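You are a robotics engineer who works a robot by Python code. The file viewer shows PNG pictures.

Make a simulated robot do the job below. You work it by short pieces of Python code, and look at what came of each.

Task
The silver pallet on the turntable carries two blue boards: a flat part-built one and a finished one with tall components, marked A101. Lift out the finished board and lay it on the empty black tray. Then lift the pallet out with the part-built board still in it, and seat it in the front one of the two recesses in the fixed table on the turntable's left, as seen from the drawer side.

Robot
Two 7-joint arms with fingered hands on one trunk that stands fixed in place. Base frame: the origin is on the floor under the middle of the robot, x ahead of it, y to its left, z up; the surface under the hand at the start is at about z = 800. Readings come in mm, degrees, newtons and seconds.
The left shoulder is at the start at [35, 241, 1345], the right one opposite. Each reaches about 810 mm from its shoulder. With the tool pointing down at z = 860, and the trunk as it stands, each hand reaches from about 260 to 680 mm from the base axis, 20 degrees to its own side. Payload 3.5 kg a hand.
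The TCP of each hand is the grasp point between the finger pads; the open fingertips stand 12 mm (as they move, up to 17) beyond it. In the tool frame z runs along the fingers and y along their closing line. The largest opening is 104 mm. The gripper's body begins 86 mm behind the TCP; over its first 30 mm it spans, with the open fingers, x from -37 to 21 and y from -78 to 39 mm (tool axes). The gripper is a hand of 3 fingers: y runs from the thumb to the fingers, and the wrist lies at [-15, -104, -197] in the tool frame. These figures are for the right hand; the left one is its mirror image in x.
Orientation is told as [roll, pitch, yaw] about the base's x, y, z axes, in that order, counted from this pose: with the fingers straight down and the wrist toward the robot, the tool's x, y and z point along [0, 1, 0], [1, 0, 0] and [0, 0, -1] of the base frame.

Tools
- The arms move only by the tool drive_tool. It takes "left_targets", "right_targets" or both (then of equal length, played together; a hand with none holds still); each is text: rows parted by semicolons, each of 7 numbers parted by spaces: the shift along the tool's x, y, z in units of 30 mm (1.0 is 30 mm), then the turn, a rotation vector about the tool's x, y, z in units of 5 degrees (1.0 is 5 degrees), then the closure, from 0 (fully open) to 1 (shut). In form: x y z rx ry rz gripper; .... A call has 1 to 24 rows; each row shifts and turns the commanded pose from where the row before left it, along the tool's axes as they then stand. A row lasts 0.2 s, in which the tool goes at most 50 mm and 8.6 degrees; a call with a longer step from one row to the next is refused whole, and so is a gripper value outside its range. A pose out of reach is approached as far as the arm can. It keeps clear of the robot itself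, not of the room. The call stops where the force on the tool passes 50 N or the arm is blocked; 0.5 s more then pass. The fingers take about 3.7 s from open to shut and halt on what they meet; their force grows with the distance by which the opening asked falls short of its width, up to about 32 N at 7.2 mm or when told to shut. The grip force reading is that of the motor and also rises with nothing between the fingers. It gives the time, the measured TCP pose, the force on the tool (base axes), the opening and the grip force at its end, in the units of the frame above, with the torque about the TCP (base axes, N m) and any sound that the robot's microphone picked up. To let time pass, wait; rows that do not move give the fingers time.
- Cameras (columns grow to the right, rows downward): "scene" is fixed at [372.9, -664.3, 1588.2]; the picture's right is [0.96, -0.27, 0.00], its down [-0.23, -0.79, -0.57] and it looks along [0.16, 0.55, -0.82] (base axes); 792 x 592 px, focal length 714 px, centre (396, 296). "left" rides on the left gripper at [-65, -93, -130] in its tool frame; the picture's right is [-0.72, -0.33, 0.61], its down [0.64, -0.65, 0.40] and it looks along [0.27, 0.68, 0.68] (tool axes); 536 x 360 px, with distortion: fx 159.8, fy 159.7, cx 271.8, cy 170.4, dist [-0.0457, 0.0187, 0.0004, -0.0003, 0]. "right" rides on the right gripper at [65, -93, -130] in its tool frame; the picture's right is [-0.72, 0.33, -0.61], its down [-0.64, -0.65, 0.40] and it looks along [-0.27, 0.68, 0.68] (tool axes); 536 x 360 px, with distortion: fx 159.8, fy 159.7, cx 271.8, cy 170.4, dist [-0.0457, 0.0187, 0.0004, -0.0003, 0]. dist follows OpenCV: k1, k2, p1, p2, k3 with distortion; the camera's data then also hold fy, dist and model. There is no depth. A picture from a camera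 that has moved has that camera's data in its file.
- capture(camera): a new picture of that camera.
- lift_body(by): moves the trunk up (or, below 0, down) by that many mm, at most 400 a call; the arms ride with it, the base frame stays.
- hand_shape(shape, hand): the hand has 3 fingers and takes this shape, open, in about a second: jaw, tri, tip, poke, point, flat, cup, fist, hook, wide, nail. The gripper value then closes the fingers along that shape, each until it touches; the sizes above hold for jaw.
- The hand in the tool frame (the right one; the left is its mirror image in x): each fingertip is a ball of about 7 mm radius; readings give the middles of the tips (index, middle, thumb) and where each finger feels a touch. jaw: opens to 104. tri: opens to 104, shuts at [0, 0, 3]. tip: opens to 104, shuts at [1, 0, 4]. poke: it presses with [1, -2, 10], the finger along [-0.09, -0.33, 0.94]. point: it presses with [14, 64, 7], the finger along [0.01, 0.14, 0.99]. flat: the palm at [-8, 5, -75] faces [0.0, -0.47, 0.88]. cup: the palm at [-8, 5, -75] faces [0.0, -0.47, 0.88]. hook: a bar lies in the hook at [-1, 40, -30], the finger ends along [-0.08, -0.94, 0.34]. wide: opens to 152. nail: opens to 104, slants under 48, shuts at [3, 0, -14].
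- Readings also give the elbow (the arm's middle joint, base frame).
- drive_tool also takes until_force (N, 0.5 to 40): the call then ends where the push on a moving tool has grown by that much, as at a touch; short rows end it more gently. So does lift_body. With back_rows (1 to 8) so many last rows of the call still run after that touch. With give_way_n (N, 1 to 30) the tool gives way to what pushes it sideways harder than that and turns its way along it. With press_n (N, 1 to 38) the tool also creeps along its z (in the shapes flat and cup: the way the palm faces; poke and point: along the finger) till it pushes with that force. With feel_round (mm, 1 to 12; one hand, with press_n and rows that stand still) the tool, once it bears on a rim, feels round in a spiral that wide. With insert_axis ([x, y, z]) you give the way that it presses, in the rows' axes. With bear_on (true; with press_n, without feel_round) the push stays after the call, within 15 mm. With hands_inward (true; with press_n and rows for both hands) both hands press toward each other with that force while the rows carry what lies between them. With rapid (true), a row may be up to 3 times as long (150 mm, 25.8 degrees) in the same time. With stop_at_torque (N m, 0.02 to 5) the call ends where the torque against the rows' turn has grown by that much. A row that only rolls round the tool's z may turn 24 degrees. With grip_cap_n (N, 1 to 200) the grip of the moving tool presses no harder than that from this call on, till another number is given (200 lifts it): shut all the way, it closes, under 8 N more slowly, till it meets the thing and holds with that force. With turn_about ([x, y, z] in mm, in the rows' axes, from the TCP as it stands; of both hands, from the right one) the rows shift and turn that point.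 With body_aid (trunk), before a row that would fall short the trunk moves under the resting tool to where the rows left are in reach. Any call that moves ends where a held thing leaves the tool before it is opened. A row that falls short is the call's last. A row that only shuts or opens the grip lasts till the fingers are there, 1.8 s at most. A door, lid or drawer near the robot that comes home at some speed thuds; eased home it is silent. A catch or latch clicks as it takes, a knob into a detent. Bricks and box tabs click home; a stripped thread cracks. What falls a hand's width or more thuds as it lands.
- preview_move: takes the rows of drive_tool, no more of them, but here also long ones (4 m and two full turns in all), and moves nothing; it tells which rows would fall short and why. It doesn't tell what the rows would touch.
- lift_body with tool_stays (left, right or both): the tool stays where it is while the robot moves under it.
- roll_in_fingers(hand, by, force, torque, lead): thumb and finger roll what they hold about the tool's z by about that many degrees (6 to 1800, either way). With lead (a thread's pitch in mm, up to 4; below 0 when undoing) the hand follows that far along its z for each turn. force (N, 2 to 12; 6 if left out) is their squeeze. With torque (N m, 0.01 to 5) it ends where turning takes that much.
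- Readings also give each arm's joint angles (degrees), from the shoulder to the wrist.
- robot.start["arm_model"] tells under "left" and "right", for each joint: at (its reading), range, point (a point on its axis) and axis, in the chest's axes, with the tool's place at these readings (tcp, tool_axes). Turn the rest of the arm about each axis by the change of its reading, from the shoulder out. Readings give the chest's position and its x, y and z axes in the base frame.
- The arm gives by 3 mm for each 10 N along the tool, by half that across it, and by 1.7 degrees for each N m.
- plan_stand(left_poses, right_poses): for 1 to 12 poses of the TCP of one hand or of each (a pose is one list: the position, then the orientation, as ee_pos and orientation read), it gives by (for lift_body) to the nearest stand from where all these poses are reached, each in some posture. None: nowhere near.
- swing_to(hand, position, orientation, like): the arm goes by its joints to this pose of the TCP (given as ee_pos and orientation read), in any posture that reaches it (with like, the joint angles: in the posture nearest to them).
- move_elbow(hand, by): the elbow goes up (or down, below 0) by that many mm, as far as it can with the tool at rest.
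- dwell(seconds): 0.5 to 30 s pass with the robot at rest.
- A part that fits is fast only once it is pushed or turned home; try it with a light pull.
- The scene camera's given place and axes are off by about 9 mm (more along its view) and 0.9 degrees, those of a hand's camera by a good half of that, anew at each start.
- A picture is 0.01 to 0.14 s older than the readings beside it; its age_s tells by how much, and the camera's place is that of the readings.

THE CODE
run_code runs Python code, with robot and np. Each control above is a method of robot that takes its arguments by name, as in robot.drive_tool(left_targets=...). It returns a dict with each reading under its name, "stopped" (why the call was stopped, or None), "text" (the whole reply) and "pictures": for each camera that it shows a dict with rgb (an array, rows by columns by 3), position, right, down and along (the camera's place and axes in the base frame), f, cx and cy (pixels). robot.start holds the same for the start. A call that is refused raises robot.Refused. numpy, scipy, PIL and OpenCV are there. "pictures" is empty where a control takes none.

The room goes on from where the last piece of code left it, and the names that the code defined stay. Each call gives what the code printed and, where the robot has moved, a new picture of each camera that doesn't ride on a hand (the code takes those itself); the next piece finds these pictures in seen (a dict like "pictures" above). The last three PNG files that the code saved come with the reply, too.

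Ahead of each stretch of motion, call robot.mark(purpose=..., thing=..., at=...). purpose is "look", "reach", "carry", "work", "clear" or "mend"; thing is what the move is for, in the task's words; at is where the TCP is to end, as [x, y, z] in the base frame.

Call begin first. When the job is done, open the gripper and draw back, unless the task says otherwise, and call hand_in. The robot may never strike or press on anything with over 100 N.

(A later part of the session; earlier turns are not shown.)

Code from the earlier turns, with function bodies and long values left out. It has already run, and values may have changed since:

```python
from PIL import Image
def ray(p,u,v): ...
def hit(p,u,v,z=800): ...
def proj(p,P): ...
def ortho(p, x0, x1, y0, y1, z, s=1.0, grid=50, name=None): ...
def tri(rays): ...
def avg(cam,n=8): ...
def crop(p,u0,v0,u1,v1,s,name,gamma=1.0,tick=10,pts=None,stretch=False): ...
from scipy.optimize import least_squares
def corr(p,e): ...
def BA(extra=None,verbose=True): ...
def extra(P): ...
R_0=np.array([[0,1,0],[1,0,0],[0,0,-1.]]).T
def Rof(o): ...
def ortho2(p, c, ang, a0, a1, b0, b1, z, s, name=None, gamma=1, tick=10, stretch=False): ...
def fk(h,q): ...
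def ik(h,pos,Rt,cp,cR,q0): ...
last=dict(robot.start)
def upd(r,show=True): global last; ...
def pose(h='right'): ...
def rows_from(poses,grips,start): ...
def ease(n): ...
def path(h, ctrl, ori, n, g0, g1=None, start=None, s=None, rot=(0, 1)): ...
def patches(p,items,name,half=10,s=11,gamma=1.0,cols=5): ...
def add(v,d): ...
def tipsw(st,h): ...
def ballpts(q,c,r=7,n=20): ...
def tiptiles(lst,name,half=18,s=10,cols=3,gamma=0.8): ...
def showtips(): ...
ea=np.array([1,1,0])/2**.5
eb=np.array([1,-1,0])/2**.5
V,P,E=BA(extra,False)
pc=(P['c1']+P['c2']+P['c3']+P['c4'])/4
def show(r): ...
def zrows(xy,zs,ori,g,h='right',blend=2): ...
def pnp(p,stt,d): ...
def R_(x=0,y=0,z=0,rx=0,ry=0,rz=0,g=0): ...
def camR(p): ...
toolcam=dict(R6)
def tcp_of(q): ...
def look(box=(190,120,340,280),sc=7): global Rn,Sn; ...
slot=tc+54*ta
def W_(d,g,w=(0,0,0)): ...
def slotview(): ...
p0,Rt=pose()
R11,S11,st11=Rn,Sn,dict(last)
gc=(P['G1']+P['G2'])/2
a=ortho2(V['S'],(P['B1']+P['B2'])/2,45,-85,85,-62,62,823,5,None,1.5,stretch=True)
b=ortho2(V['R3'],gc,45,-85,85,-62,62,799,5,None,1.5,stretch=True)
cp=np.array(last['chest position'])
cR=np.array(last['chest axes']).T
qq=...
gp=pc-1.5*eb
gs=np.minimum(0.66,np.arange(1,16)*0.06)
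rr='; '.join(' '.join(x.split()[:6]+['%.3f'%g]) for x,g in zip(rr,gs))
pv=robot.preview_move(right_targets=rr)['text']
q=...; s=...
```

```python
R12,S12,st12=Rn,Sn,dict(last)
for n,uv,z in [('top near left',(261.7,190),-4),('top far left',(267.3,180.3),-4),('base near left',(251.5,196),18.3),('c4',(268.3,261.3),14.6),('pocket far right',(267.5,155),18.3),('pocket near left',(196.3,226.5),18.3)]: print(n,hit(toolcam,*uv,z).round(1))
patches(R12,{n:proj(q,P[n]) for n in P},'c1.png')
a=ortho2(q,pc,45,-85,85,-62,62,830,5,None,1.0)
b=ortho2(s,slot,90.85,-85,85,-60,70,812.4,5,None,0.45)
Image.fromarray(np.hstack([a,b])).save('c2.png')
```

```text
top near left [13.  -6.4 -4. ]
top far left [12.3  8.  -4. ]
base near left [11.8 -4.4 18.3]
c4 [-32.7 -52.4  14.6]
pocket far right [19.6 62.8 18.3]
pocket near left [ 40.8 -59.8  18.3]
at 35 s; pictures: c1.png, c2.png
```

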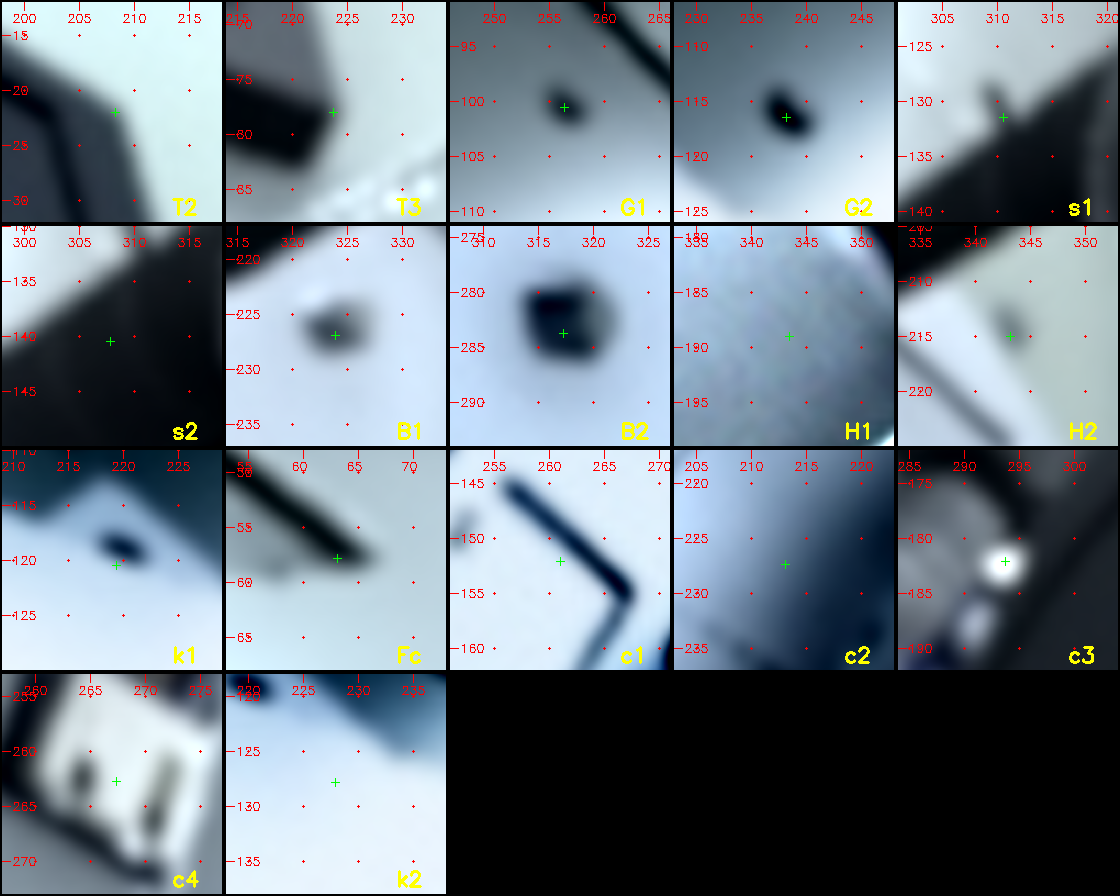

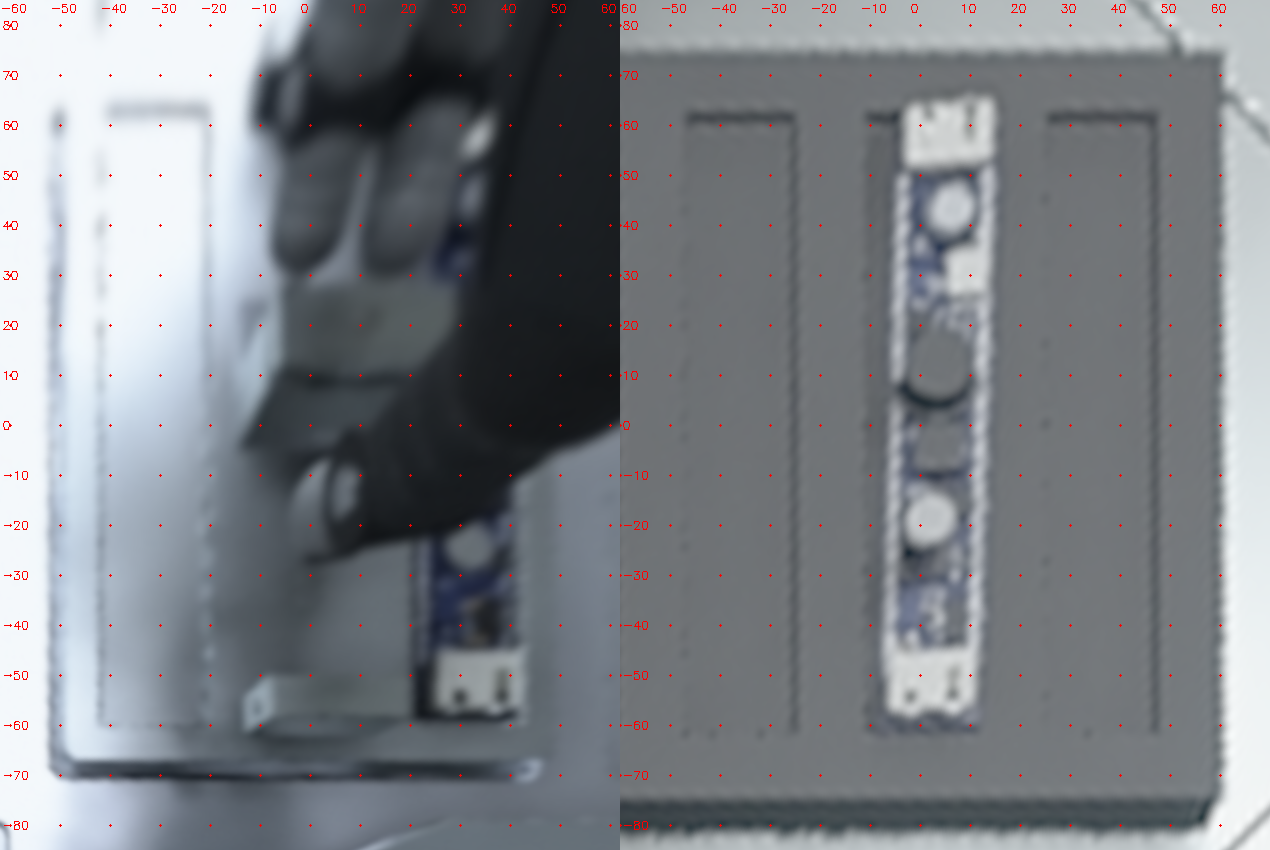

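```python
r=show(robot.drive_tool(right_targets='; '.join([R_(y=0.7,g=0.71),R_(y=0.7,g=0.76),R_(g=1),R_(g=1),R_(g=1)]),grip_cap_n=28))
q,s=look((170,100,370,310),5)
R13,S13,st13=Rn,Sn,dict(last)
```

```text
clock: 37.6
right_ee_pos: [622.9, -426.8, 849.1]
right_orientation: [0.1, -0.3, 44.9]
right_contact_force: [-0.6, 1.8, -0.1]
right_mean force: [0.31, 2.02, 0.41]
right_wrist_torque: [0.07, -0.02, 0.03]
right_grip_width: 10.4
right_grasp_force: 28.1
right_shape: jaw
right_fingertips: [[4.4, 10.0, 2.9], [-11.2, 9.8, 2.8], [0.0, -12.9, 2.7]]
right_touch: [[3.3, 5.9, 2.9], [-10.7, 6.2, 3.2], [0.8, -8.0, 0.9]]
right_joint angles: [65.7, 43.6, -19.2, 56.9, 73.2, -83.9, -52.8]
right_elbow: [296.4, -440.3, 987.8]
right joints allow a turn about the tool's z of: [160.0, -20.0]
chest position: [79.8, 0.3, 1106.8]
by camera place [ 623.4 -425.8  848. ] [ 0.2 -0.2 45. ]
at 38 s; pictures: scene, c1.png, c2.png
```

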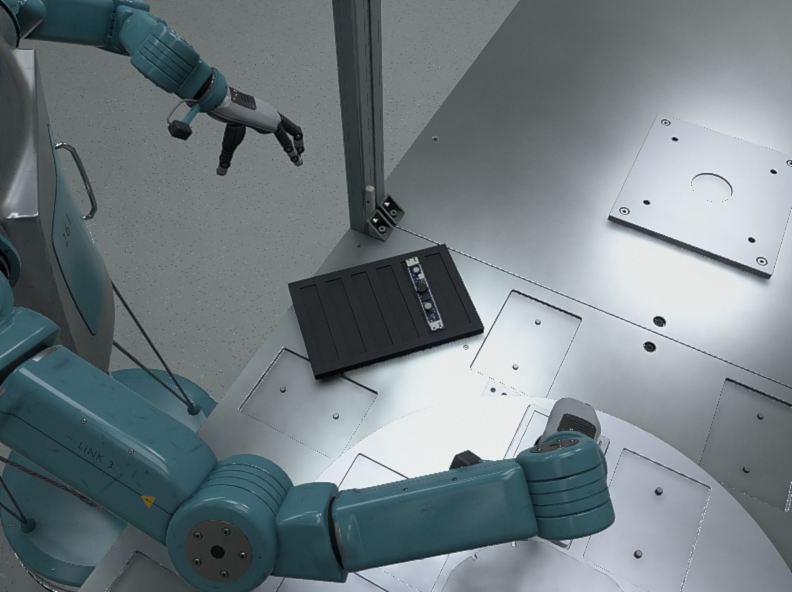

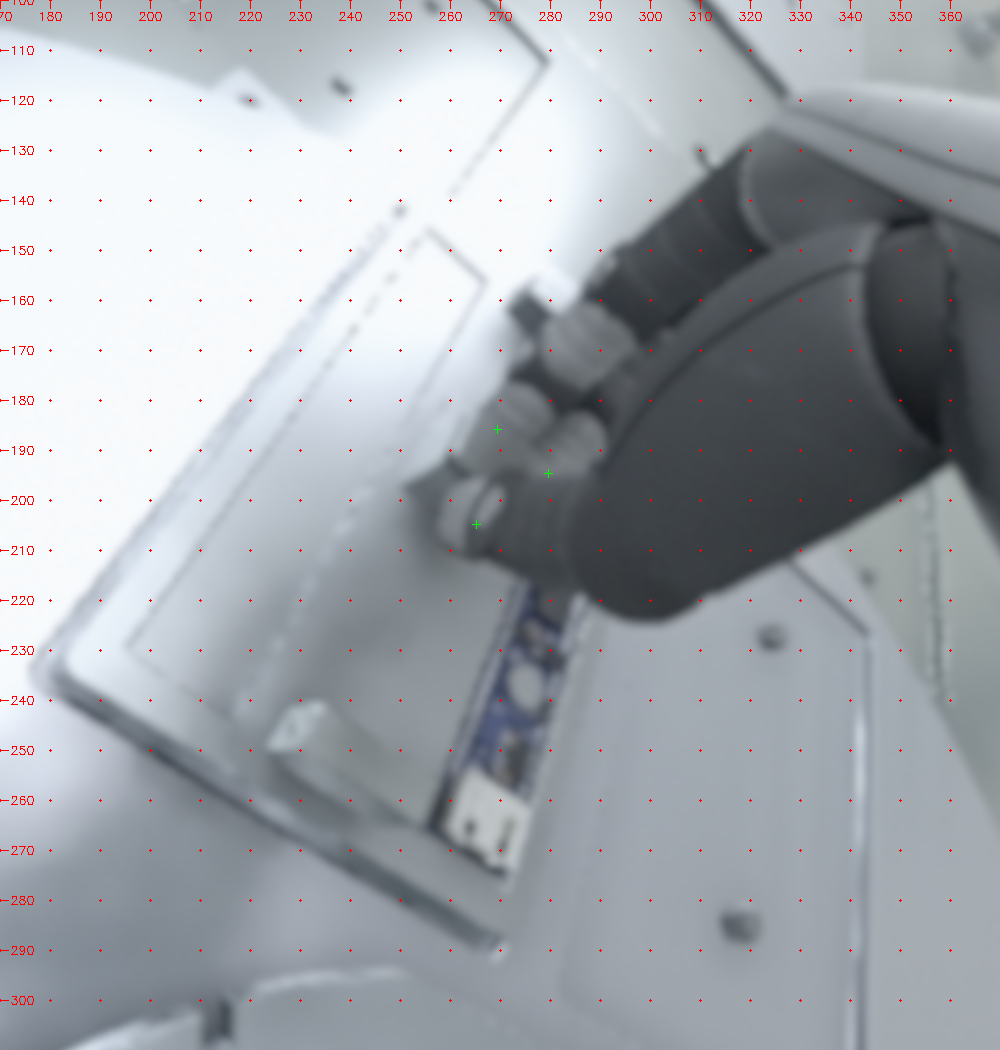

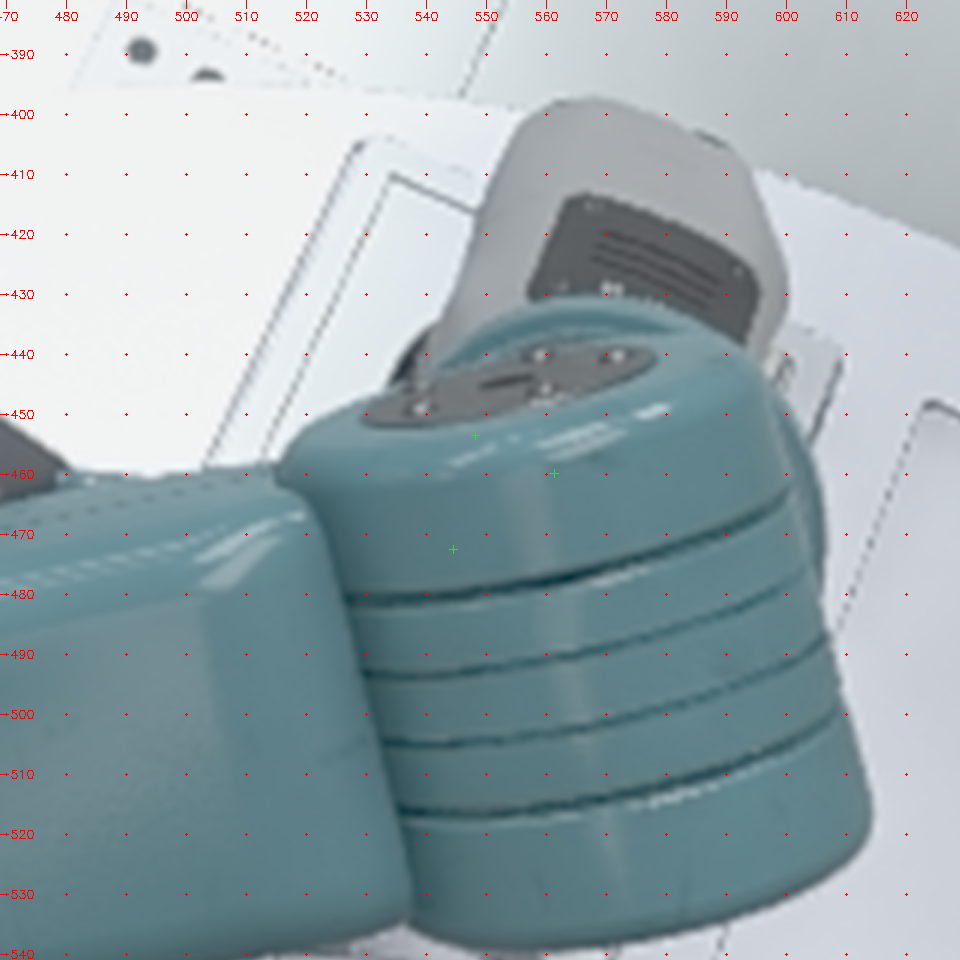

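```python
robot.mark(purpose='carry',thing='silver pallet with the part-built board',at=[float(gc[0]-0.7),float(gc[1]+1.7),824])
rr='; '.join([R_(z=-d,g=1) for d in (1.5,2.5,4,5,5,5,3)])
r=show(robot.drive_tool(right_targets=rr,until_force=18))
q,s=look((170,100,370,310),5)
R14,S14,st14=Rn,Sn,dict(last)
```

```text
clock: 39.3
right_ee_pos: [624.4, -428.0, 875.6]
right_orientation: [0.0, -0.3, 44.7]
right_contact_force: [-0.3, 0.7, -3.5]
right_wrist_torque: [0.01, -0.01, 0.01]
right_grip_width: 9.8
right_grasp_force: 27.7
right_shape: jaw
right_fingertips: [[5.5, 9.2, 3.8], [-11.2, 9.8, 2.8], [0.0, -12.9, 2.7]]
right_touch: [[4.9, 4.9, 4.6], [-11.7, 4.9, 2.9], [0.3, -9.6, 1.9]]
right_joint angles: [68.6, 44.1, -19.4, 57.5, 72.8, -86.7, -50.9]
right_elbow: [299.1, -443.4, 999.3]
right joints allow a turn about the tool's z of: [130.0, -20.0]
chest position: [80.1, -0.1, 1106.8]
by camera place [ 625.1 -428.   874.7] [ 0.1 -0.1 44.7]
at 39 s; pictures: scene, c1.png, c2.png
```

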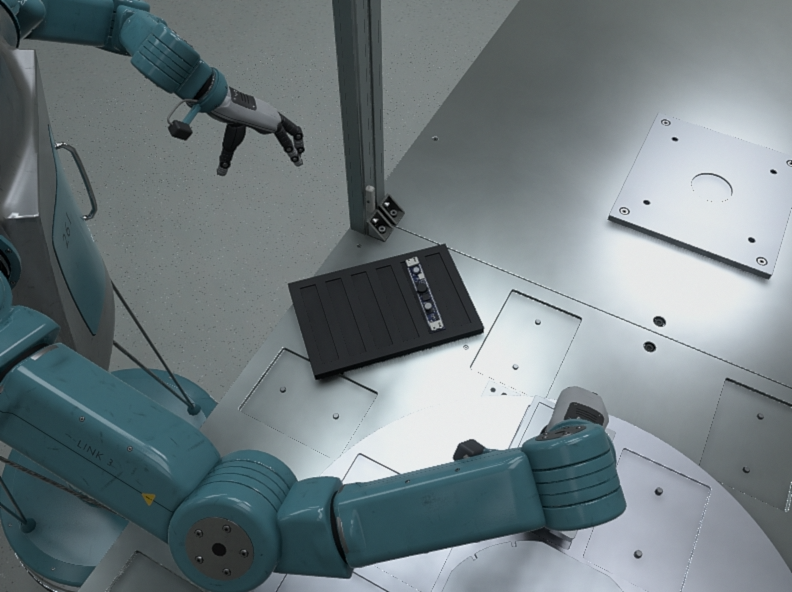

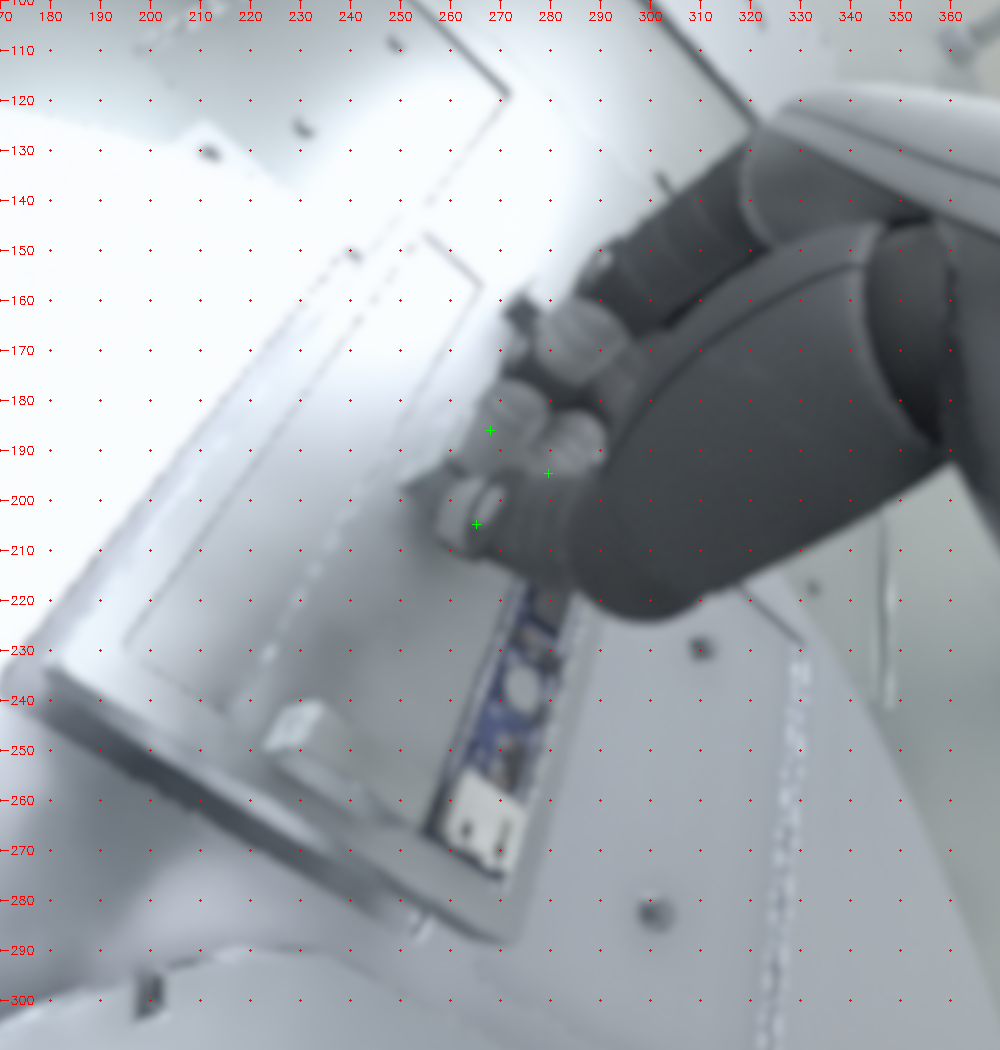

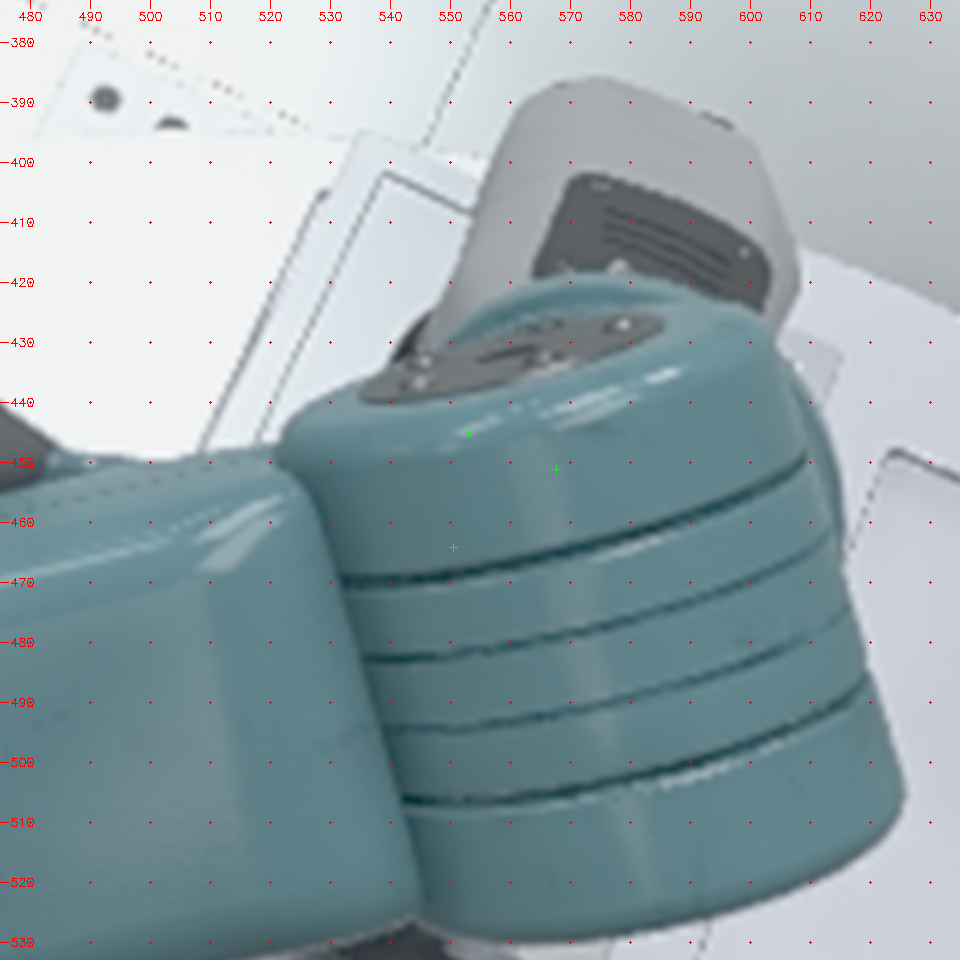

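```python
rim=np.array([hit(V['S'],u,v,823)[:2] for u,v in [(500,395.3),(545,397.3),(600,411),(660,439.5),(699,465),(740,503),(780,553),(340,455),(300,494),(270,543),(400,417)]])
s_=least_squares(lambda c:np.linalg.norm(rim-c[:2],axis=1)-c[2],[540,-600,290]);print(s_.x,s_.fun.round(1))
print('corner gap',np.linalg.norm((gc-69*ea+50*eb)[:2]-s_.x[:2])-s_.x[2],'tray gap',(P['T3']-gc)@eb+50)
def tcam(p):
    t=dict(p)
    for k in('position','right','down','along'): t[k]=R_0@toolcam[k]
    return t
# pallet in the tool frame (a = tool y, b = -tool x)
Image.fromarray(np.hstack([ortho2(tcam(p),[0,0],0,-85,85,-62,62,z,5,None,1.6) for p,z in((R13,-18.4),(R14,-19.2))])).save('c1.png')
```

```text
[ 530.50557307 -608.21422188  296.57260753] [-0.6  0.3 -0.2 -0.8  0.6  0.2 -0.  -0.2  1.2 -1.   0.4]
corner gap 9.363987419277976 tray gap -7.0553552834846585
at 39 s; pictures: c1.png
```

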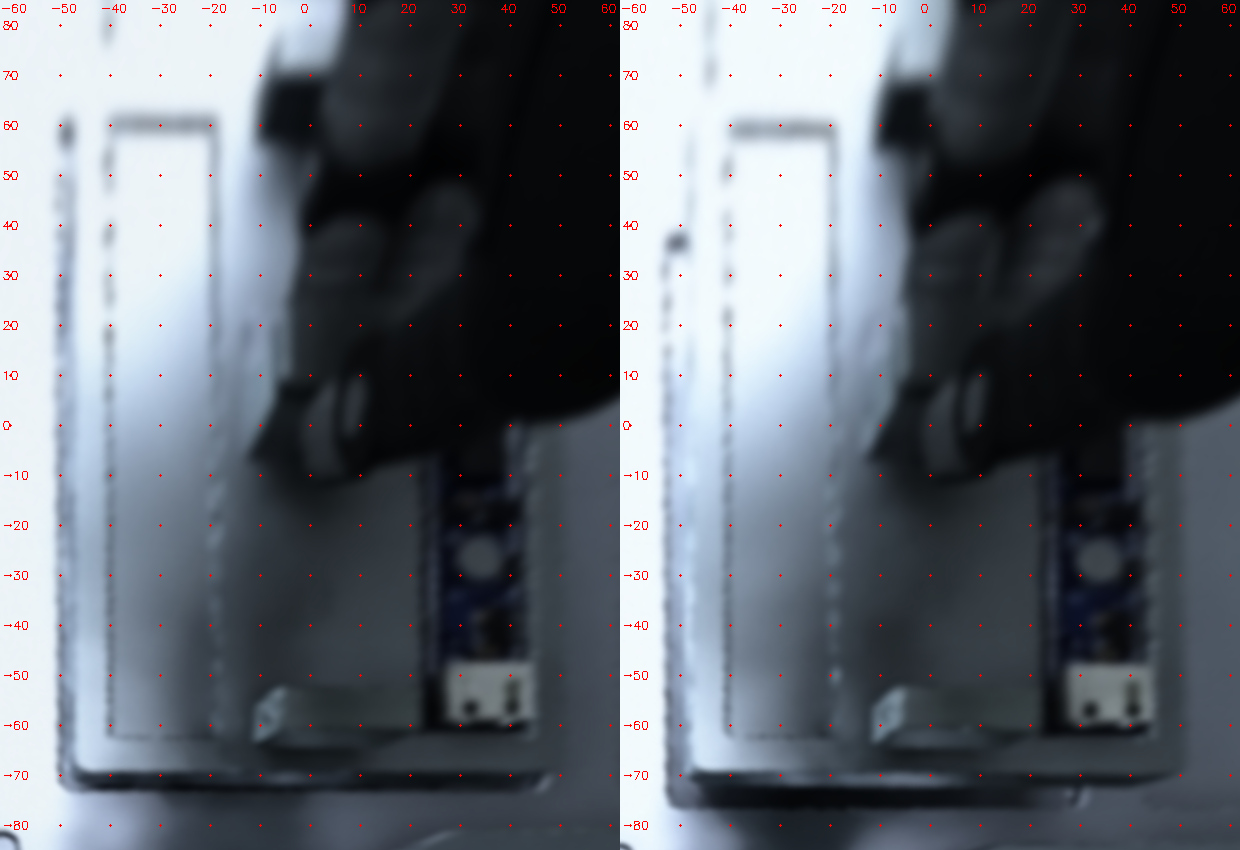

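```python
g2=gc+0.8*ea-1.4*eb;print(g2)
rr=path('right',[[g2[0]-10,g2[1]-33,886],[g2[0],g2[1],884],[g2[0],g2[1],838]],[0,0,45],13,1)
pv=robot.preview_move(right_targets=rr)['text'];print(pv)
if pv.startswith('every'):
    r=show(robot.drive_tool(right_targets=rr))
    q,s=look((150,90,370,320),5)
    R15,S15,st15=Rn,Sn,dict(last)
```

```text
[ 679.2108986  -248.3155308   794.59427047]
every row is in reach
right fingertips at the last pose, as now bent (base frame): [[681.0, -237.0, 833.0], [693.0, -248.0, 834.0], [669.0, -257.0, 835.0]]
clock: 42.4
right_ee_pos: [680.8, -247.5, 836.6]
right_orientation: [-0.1, 0.4, 45.4]
right_contact_force: [0.5, -0.5, -4.2]
right_wrist_torque: [0.01, -0.01, 0.01]
right_grip_width: 9.8
right_grasp_force: 28.0
right_shape: jaw
right_fingertips: [[5.5, 9.2, 3.8], [-11.2, 9.8, 2.8], [0.0, -12.9, 2.7]]
right_touch: [[6.0, 5.3, 3.6], [-10.8, 4.7, 3.2], [-0.2, -10.0, 1.7]]
right_joint angles: [69.7, 25.8, -28.5, 60.6, 60.4, -77.2, -34.7]
right_elbow: [344.5, -358.6, 970.7]
right joints allow a turn about the tool's z of: [130.0, -20.0]
chest position: [80.1, -0.0, 1106.8]
by camera place [ 678.  -248.2  835.4] [ 0.1  0.4 45.3]
at 42 s; pictures: scene, c1.png, c2.png
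```

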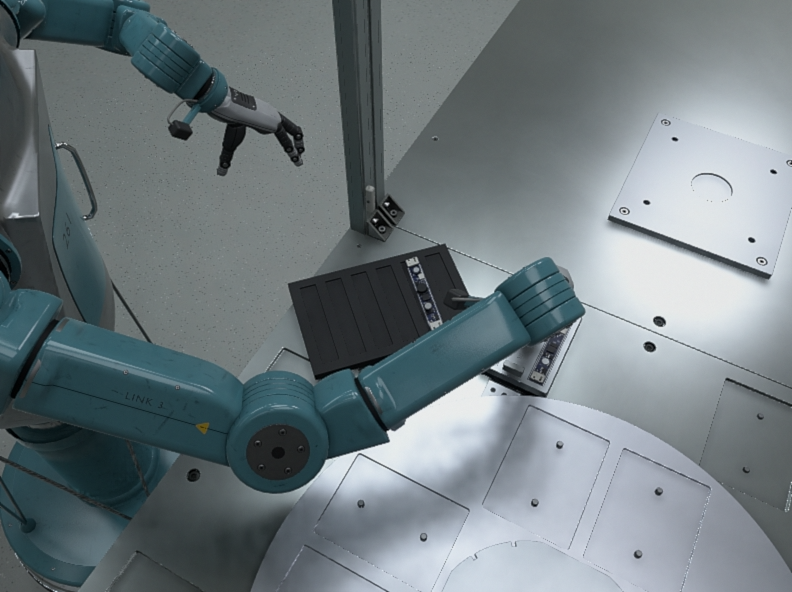

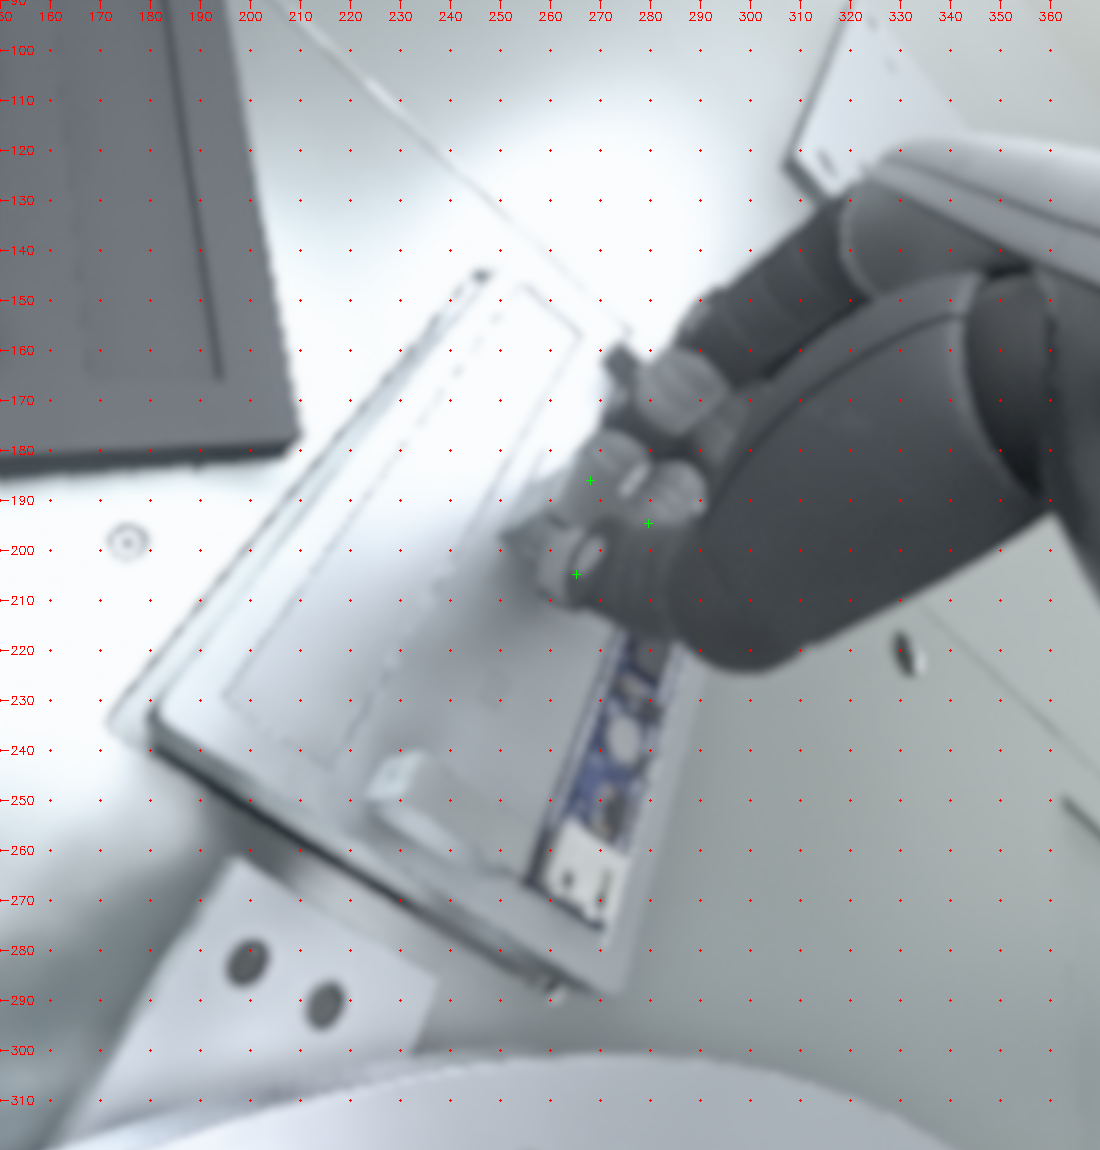

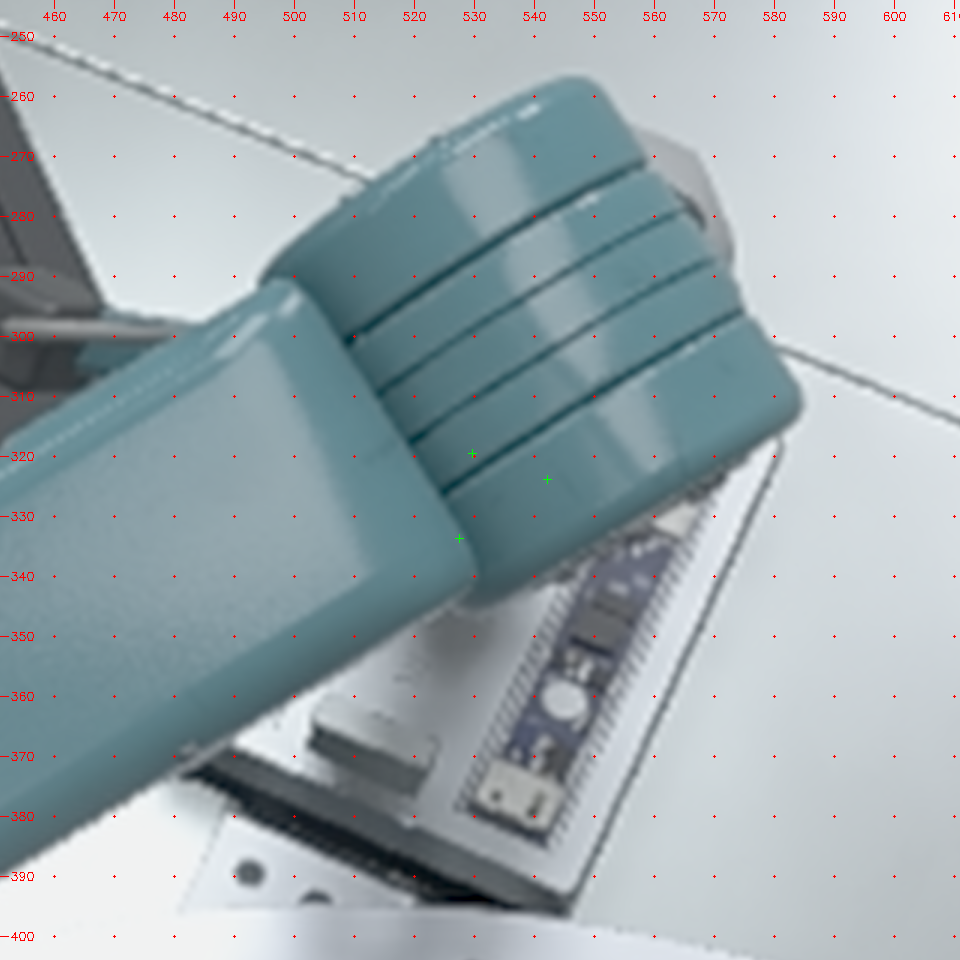

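```python
patches(R15,{n:proj(q,P[n]) for n in P},'c1.png')
q15,t,o=pnp(R15,st15,{'T3':(210.5,177),'k1':(199.4,282.4),'k2':(215,291),'s2':(331.3,220.8)})
print(tcp_of(q15))
print(tri([ray(q15,266.7,264.6),ray(s,537.3,377)]), gc+(P['c4']-pc))
a=ortho2(s,gc,45,-90,85,-62,62,817,5,None,1.0)
b=ortho2(V['S'],pc,45,-90,85,-62,62,830,5,None,1.0)
Image.fromarray(np.hstack([a,b])).save('c2.png')
a=ortho2(q15,gc,45,-90,85,-62,62,817,5,None,1.6)
b=ortho2(q15,gc,45,-90,85,-62,62,799,5,None,1.6)
Image.fromarray(np.hstack([a,b])).save('c3.png')
```

```text
pnp tcp [ 682.7 -249.   836. ] [-0.29  0.45 45.53] read [680.8, -247.5, 836.6] [-0.1, 0.4, 45.4] rms 0.072
(array([ 679.98134336, -249.68043619,  834.86033226]), array([-0.11612324,  0.41543297, 45.40720803]))
(array([ 663.5887029 , -311.92989408,  820.93342896]), [0.0, 0.0]) [ 663.17437223 -310.04168609  794.49139535]
at 42 s; pictures: c1.png, c2.png, c3.png
```

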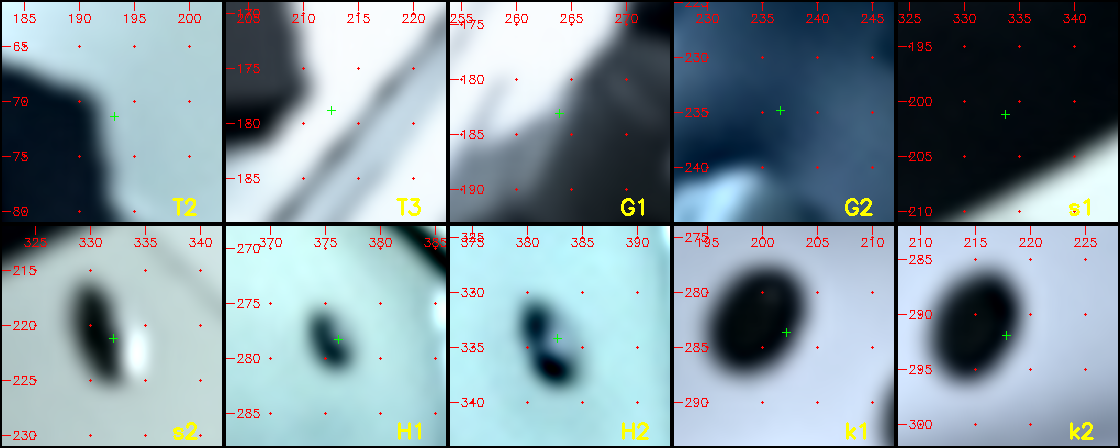

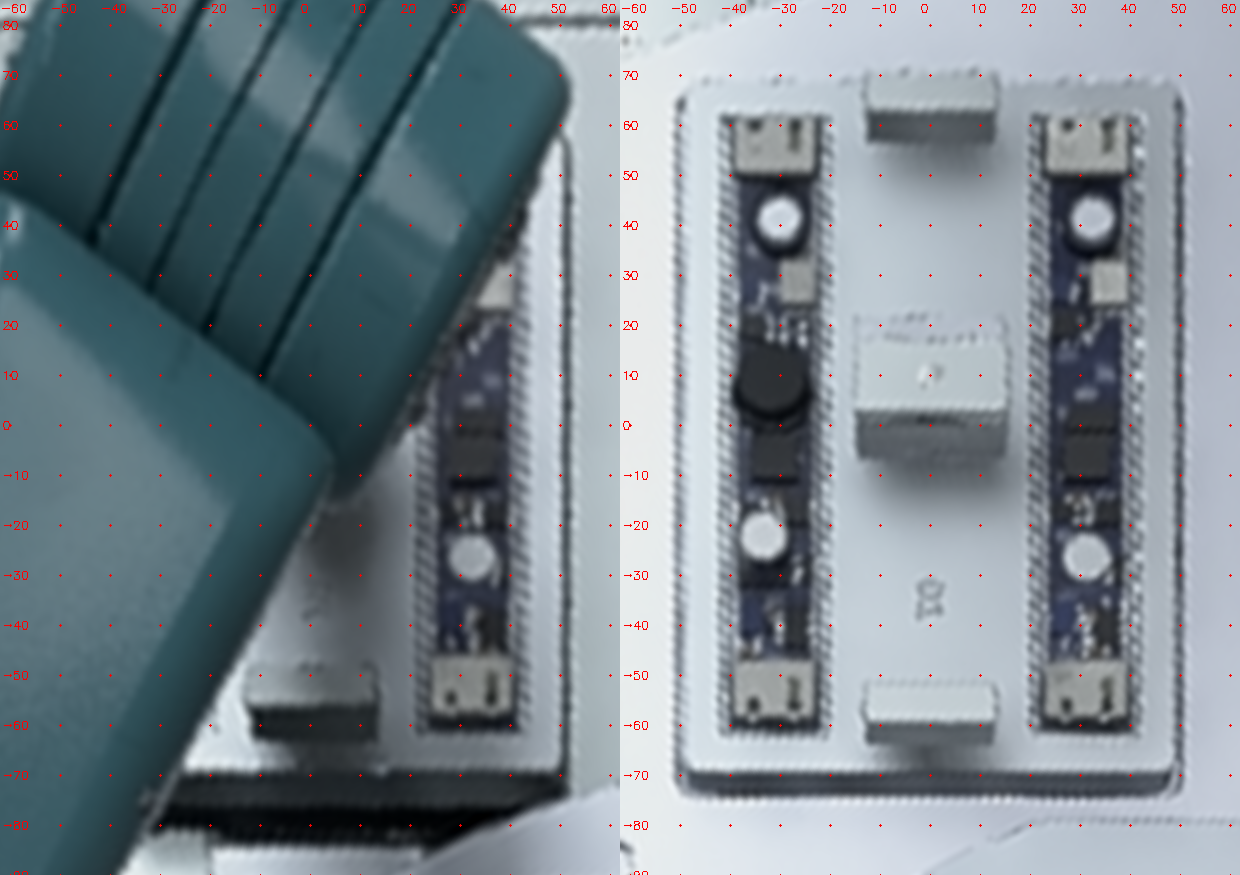

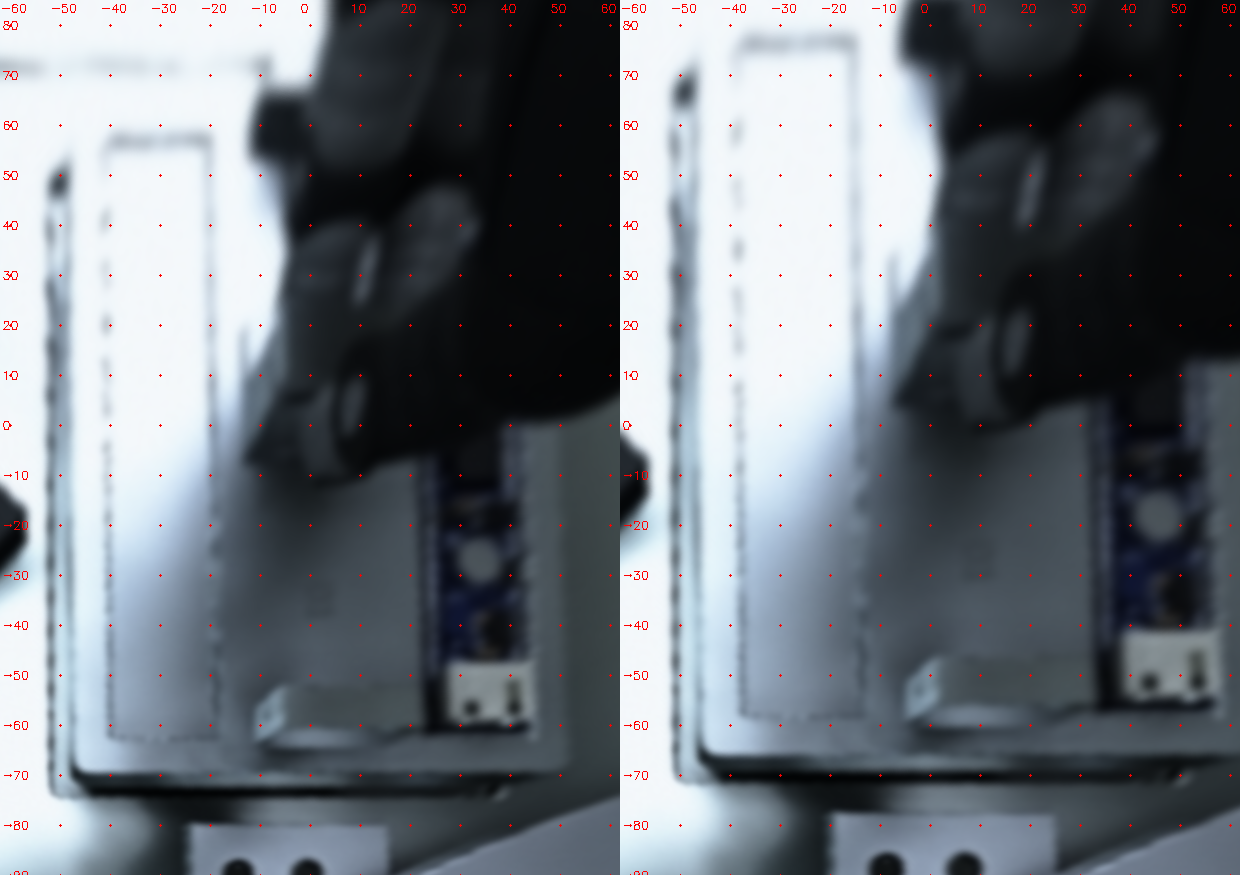

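```python
w=1.3*eb-0.15*ea+np.array([0,0,-0.25]);d=-1.3*eb
rr='; '.join([W_(d/2+[0,0,-0.5],1,w/2),W_(d/2+[0,0,-0.8],1,w/2)]+[W_([0,0,-1.1],1)]*7+[W_([0,0,-0.8],1)]*7)
r=show(robot.drive_tool(right_targets=rr,until_force=6))
q,s=look((150,90,370,320),5)
R16,S16,st16=Rn,Sn,dict(last)
a=ortho2(s,gc,45,-90,85,-62,62,805,5,None,1.0)
b=ortho2(q,gc,45,-90,85,-62,62,805,5,None,1.6)
Image.fromarray(np.hstack([a,b])).save('c2.png')
```

```text
clock: 45.9
right_ee_pos: [678.5, -246.8, 825.5]
right_orientation: [-0.3, -1.0, 44.8]
right_contact_force: [0.5, -2.7, -0.4]
right_wrist_torque: [0.03, -0.05, -0.02]
right_grip_width: 9.7
right_grasp_force: 28.3
right_shape: jaw
right_fingertips: [[5.5, 9.2, 3.8], [-11.2, 9.8, 2.8], [0.0, -12.9, 2.7]]
right_touch: [[4.7, 4.6, 3.1], [-10.7, 4.9, 3.3], [-0.2, -8.6, 1.6]]
right_joint angles: [67.3, 26.1, -27.8, 61.9, 60.4, -75.0, -34.9]
right_elbow: [340.2, -358.7, 961.4]
right joints allow a turn about the tool's z of: [130.0, -30.0]
chest position: [79.8, -0.1, 1106.9]
by camera place [ 678.3 -247.1  823.9] [-0.3 -0.9 44.8]
at 46 s; pictures: scene, c1.png, c2.png
```

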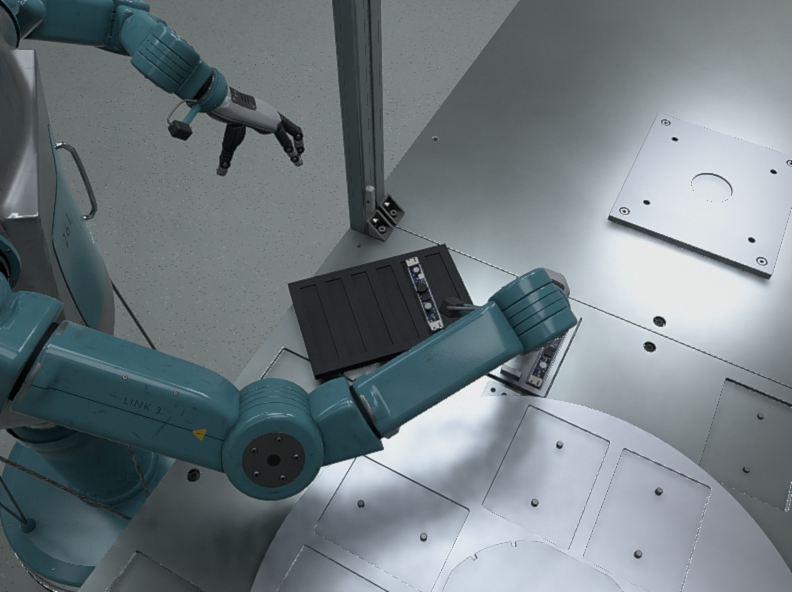

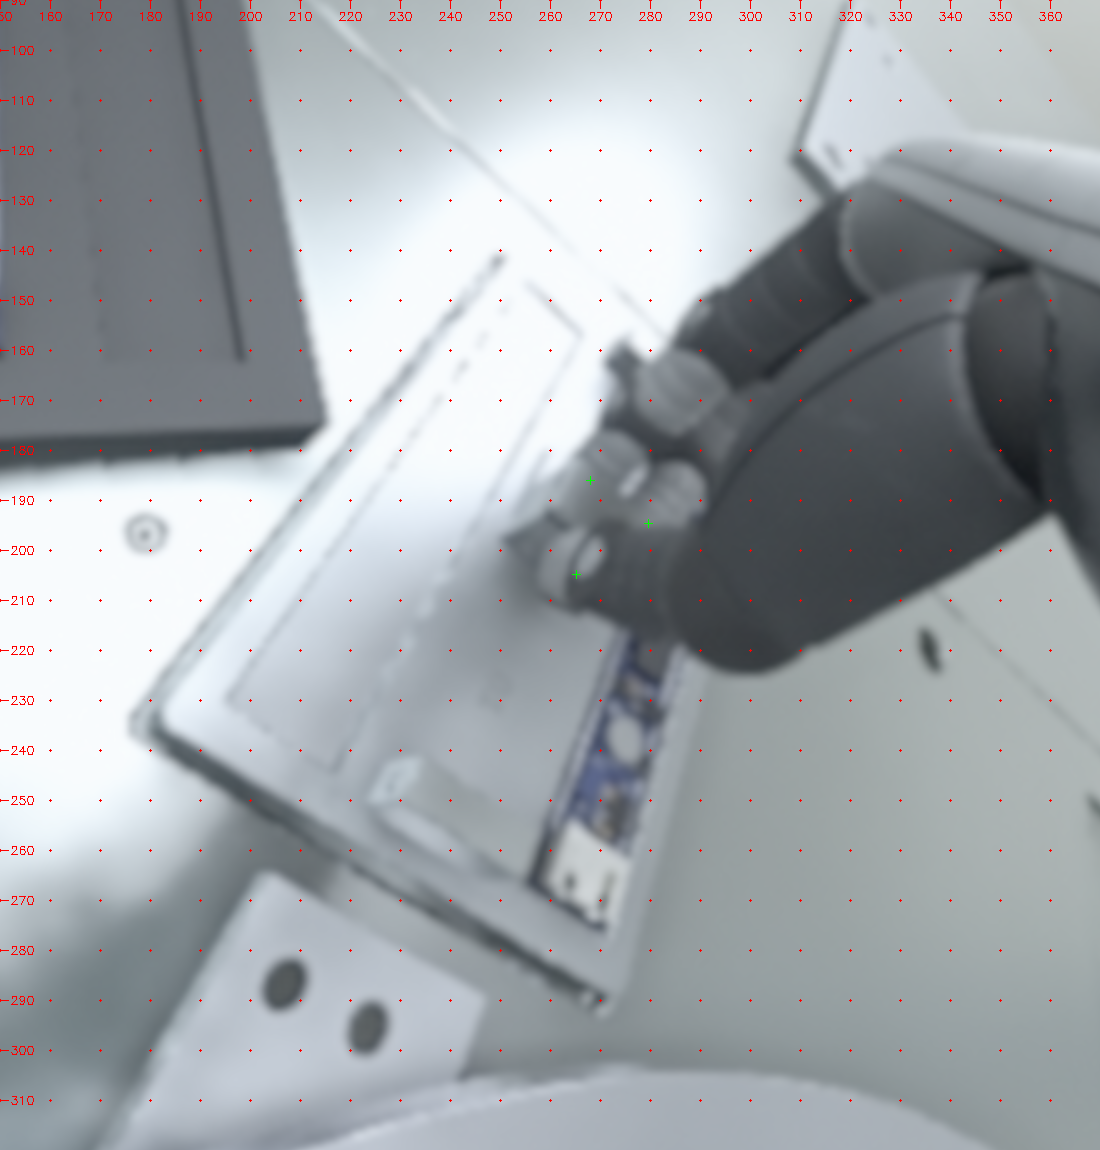

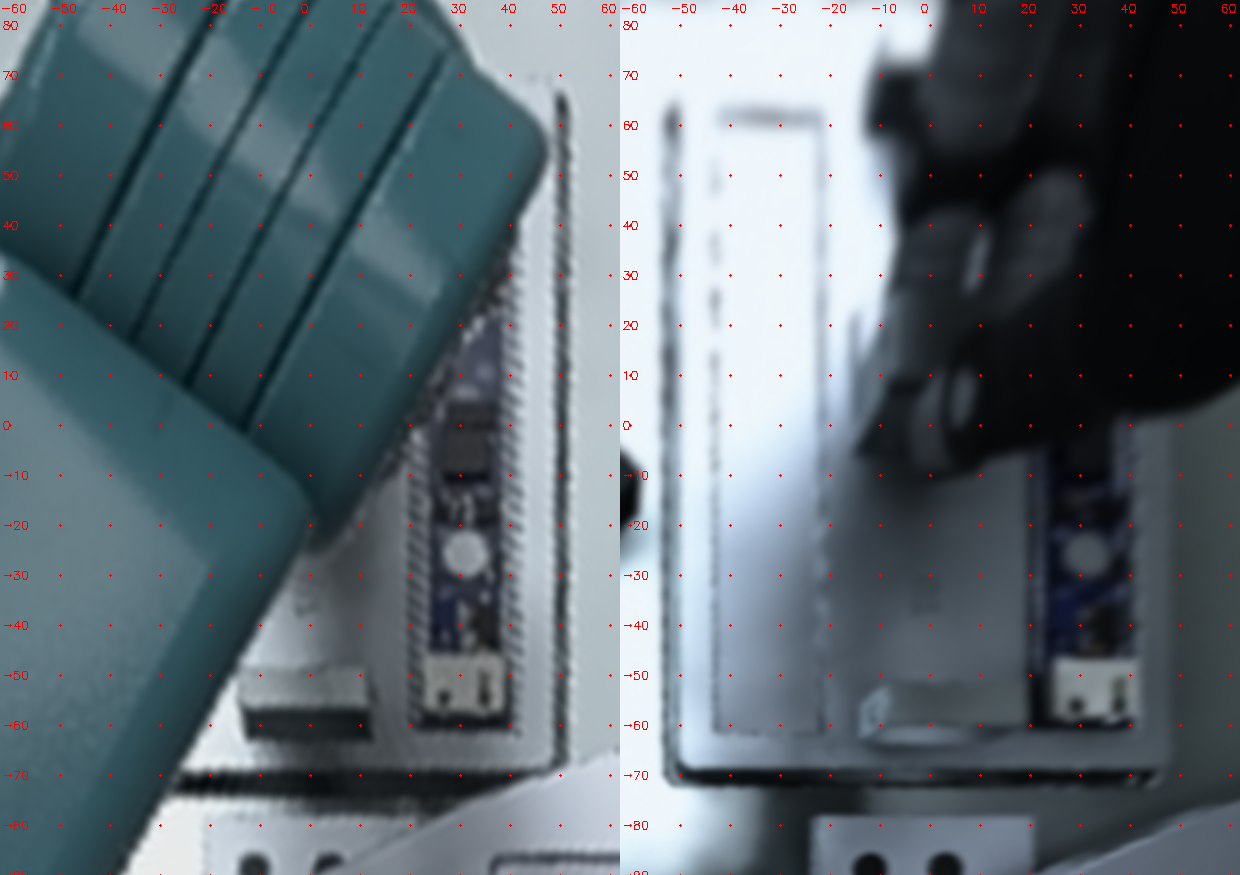

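```python
robot.mark(purpose='work',thing='silver pallet in the front left recess',at=[678.5,-247.3,824])
rr='; '.join([W_([0,-0.2,-0.8],1)]*2+[W_([0,0,-0.7],1)]*2+[R_(g=1)]*2)
r=show(robot.drive_tool(right_targets=rr,until_force=9))
q,s=look((150,90,370,320),5)
R17,S17,st17=Rn,Sn,dict(last)
a=ortho2(s,gc,45,-90,85,-62,62,805,5,None,1.0)
b=ortho2(q,gc,45,-90,85,-62,62,805,5,None,1.6)
Image.fromarray(np.hstack([a,b])).save('c2.png')
```

```text
clock: 47.3
right_ee_pos: [678.6, -246.8, 825.2]
right_orientation: [-0.2, -1.0, 44.9]
right_contact_force: [-1.2, -1.9, 3.5]
right_mean force: [-1.08, -1.3, 4.71]
right_wrist_torque: [0.04, 0.05, -0.04]
right_grip_width: 9.9
right_grasp_force: 28.5
right_shape: jaw
right_fingertips: [[5.3, 8.8, 2.8], [-11.2, 9.8, 2.8], [0.0, -12.9, 2.7]]
right_touch: [[5.6, 5.6, 3.4], [-11.2, 5.6, 3.1], [0.0, -8.9, 1.9]]
right_joint angles: [67.4, 26.0, -27.8, 61.4, 60.5, -74.9, -35.2]
right_elbow: [342.0, -362.2, 959.0]
right joints allow a turn about the tool's z of: [130.0, -30.0]
chest position: [78.3, -0.2, 1106.6]
by camera place [ 678.4 -247.2  823.6] [-0.2 -1.  44.9]
at 47 s; pictures: scene, c1.png, c2.png
```

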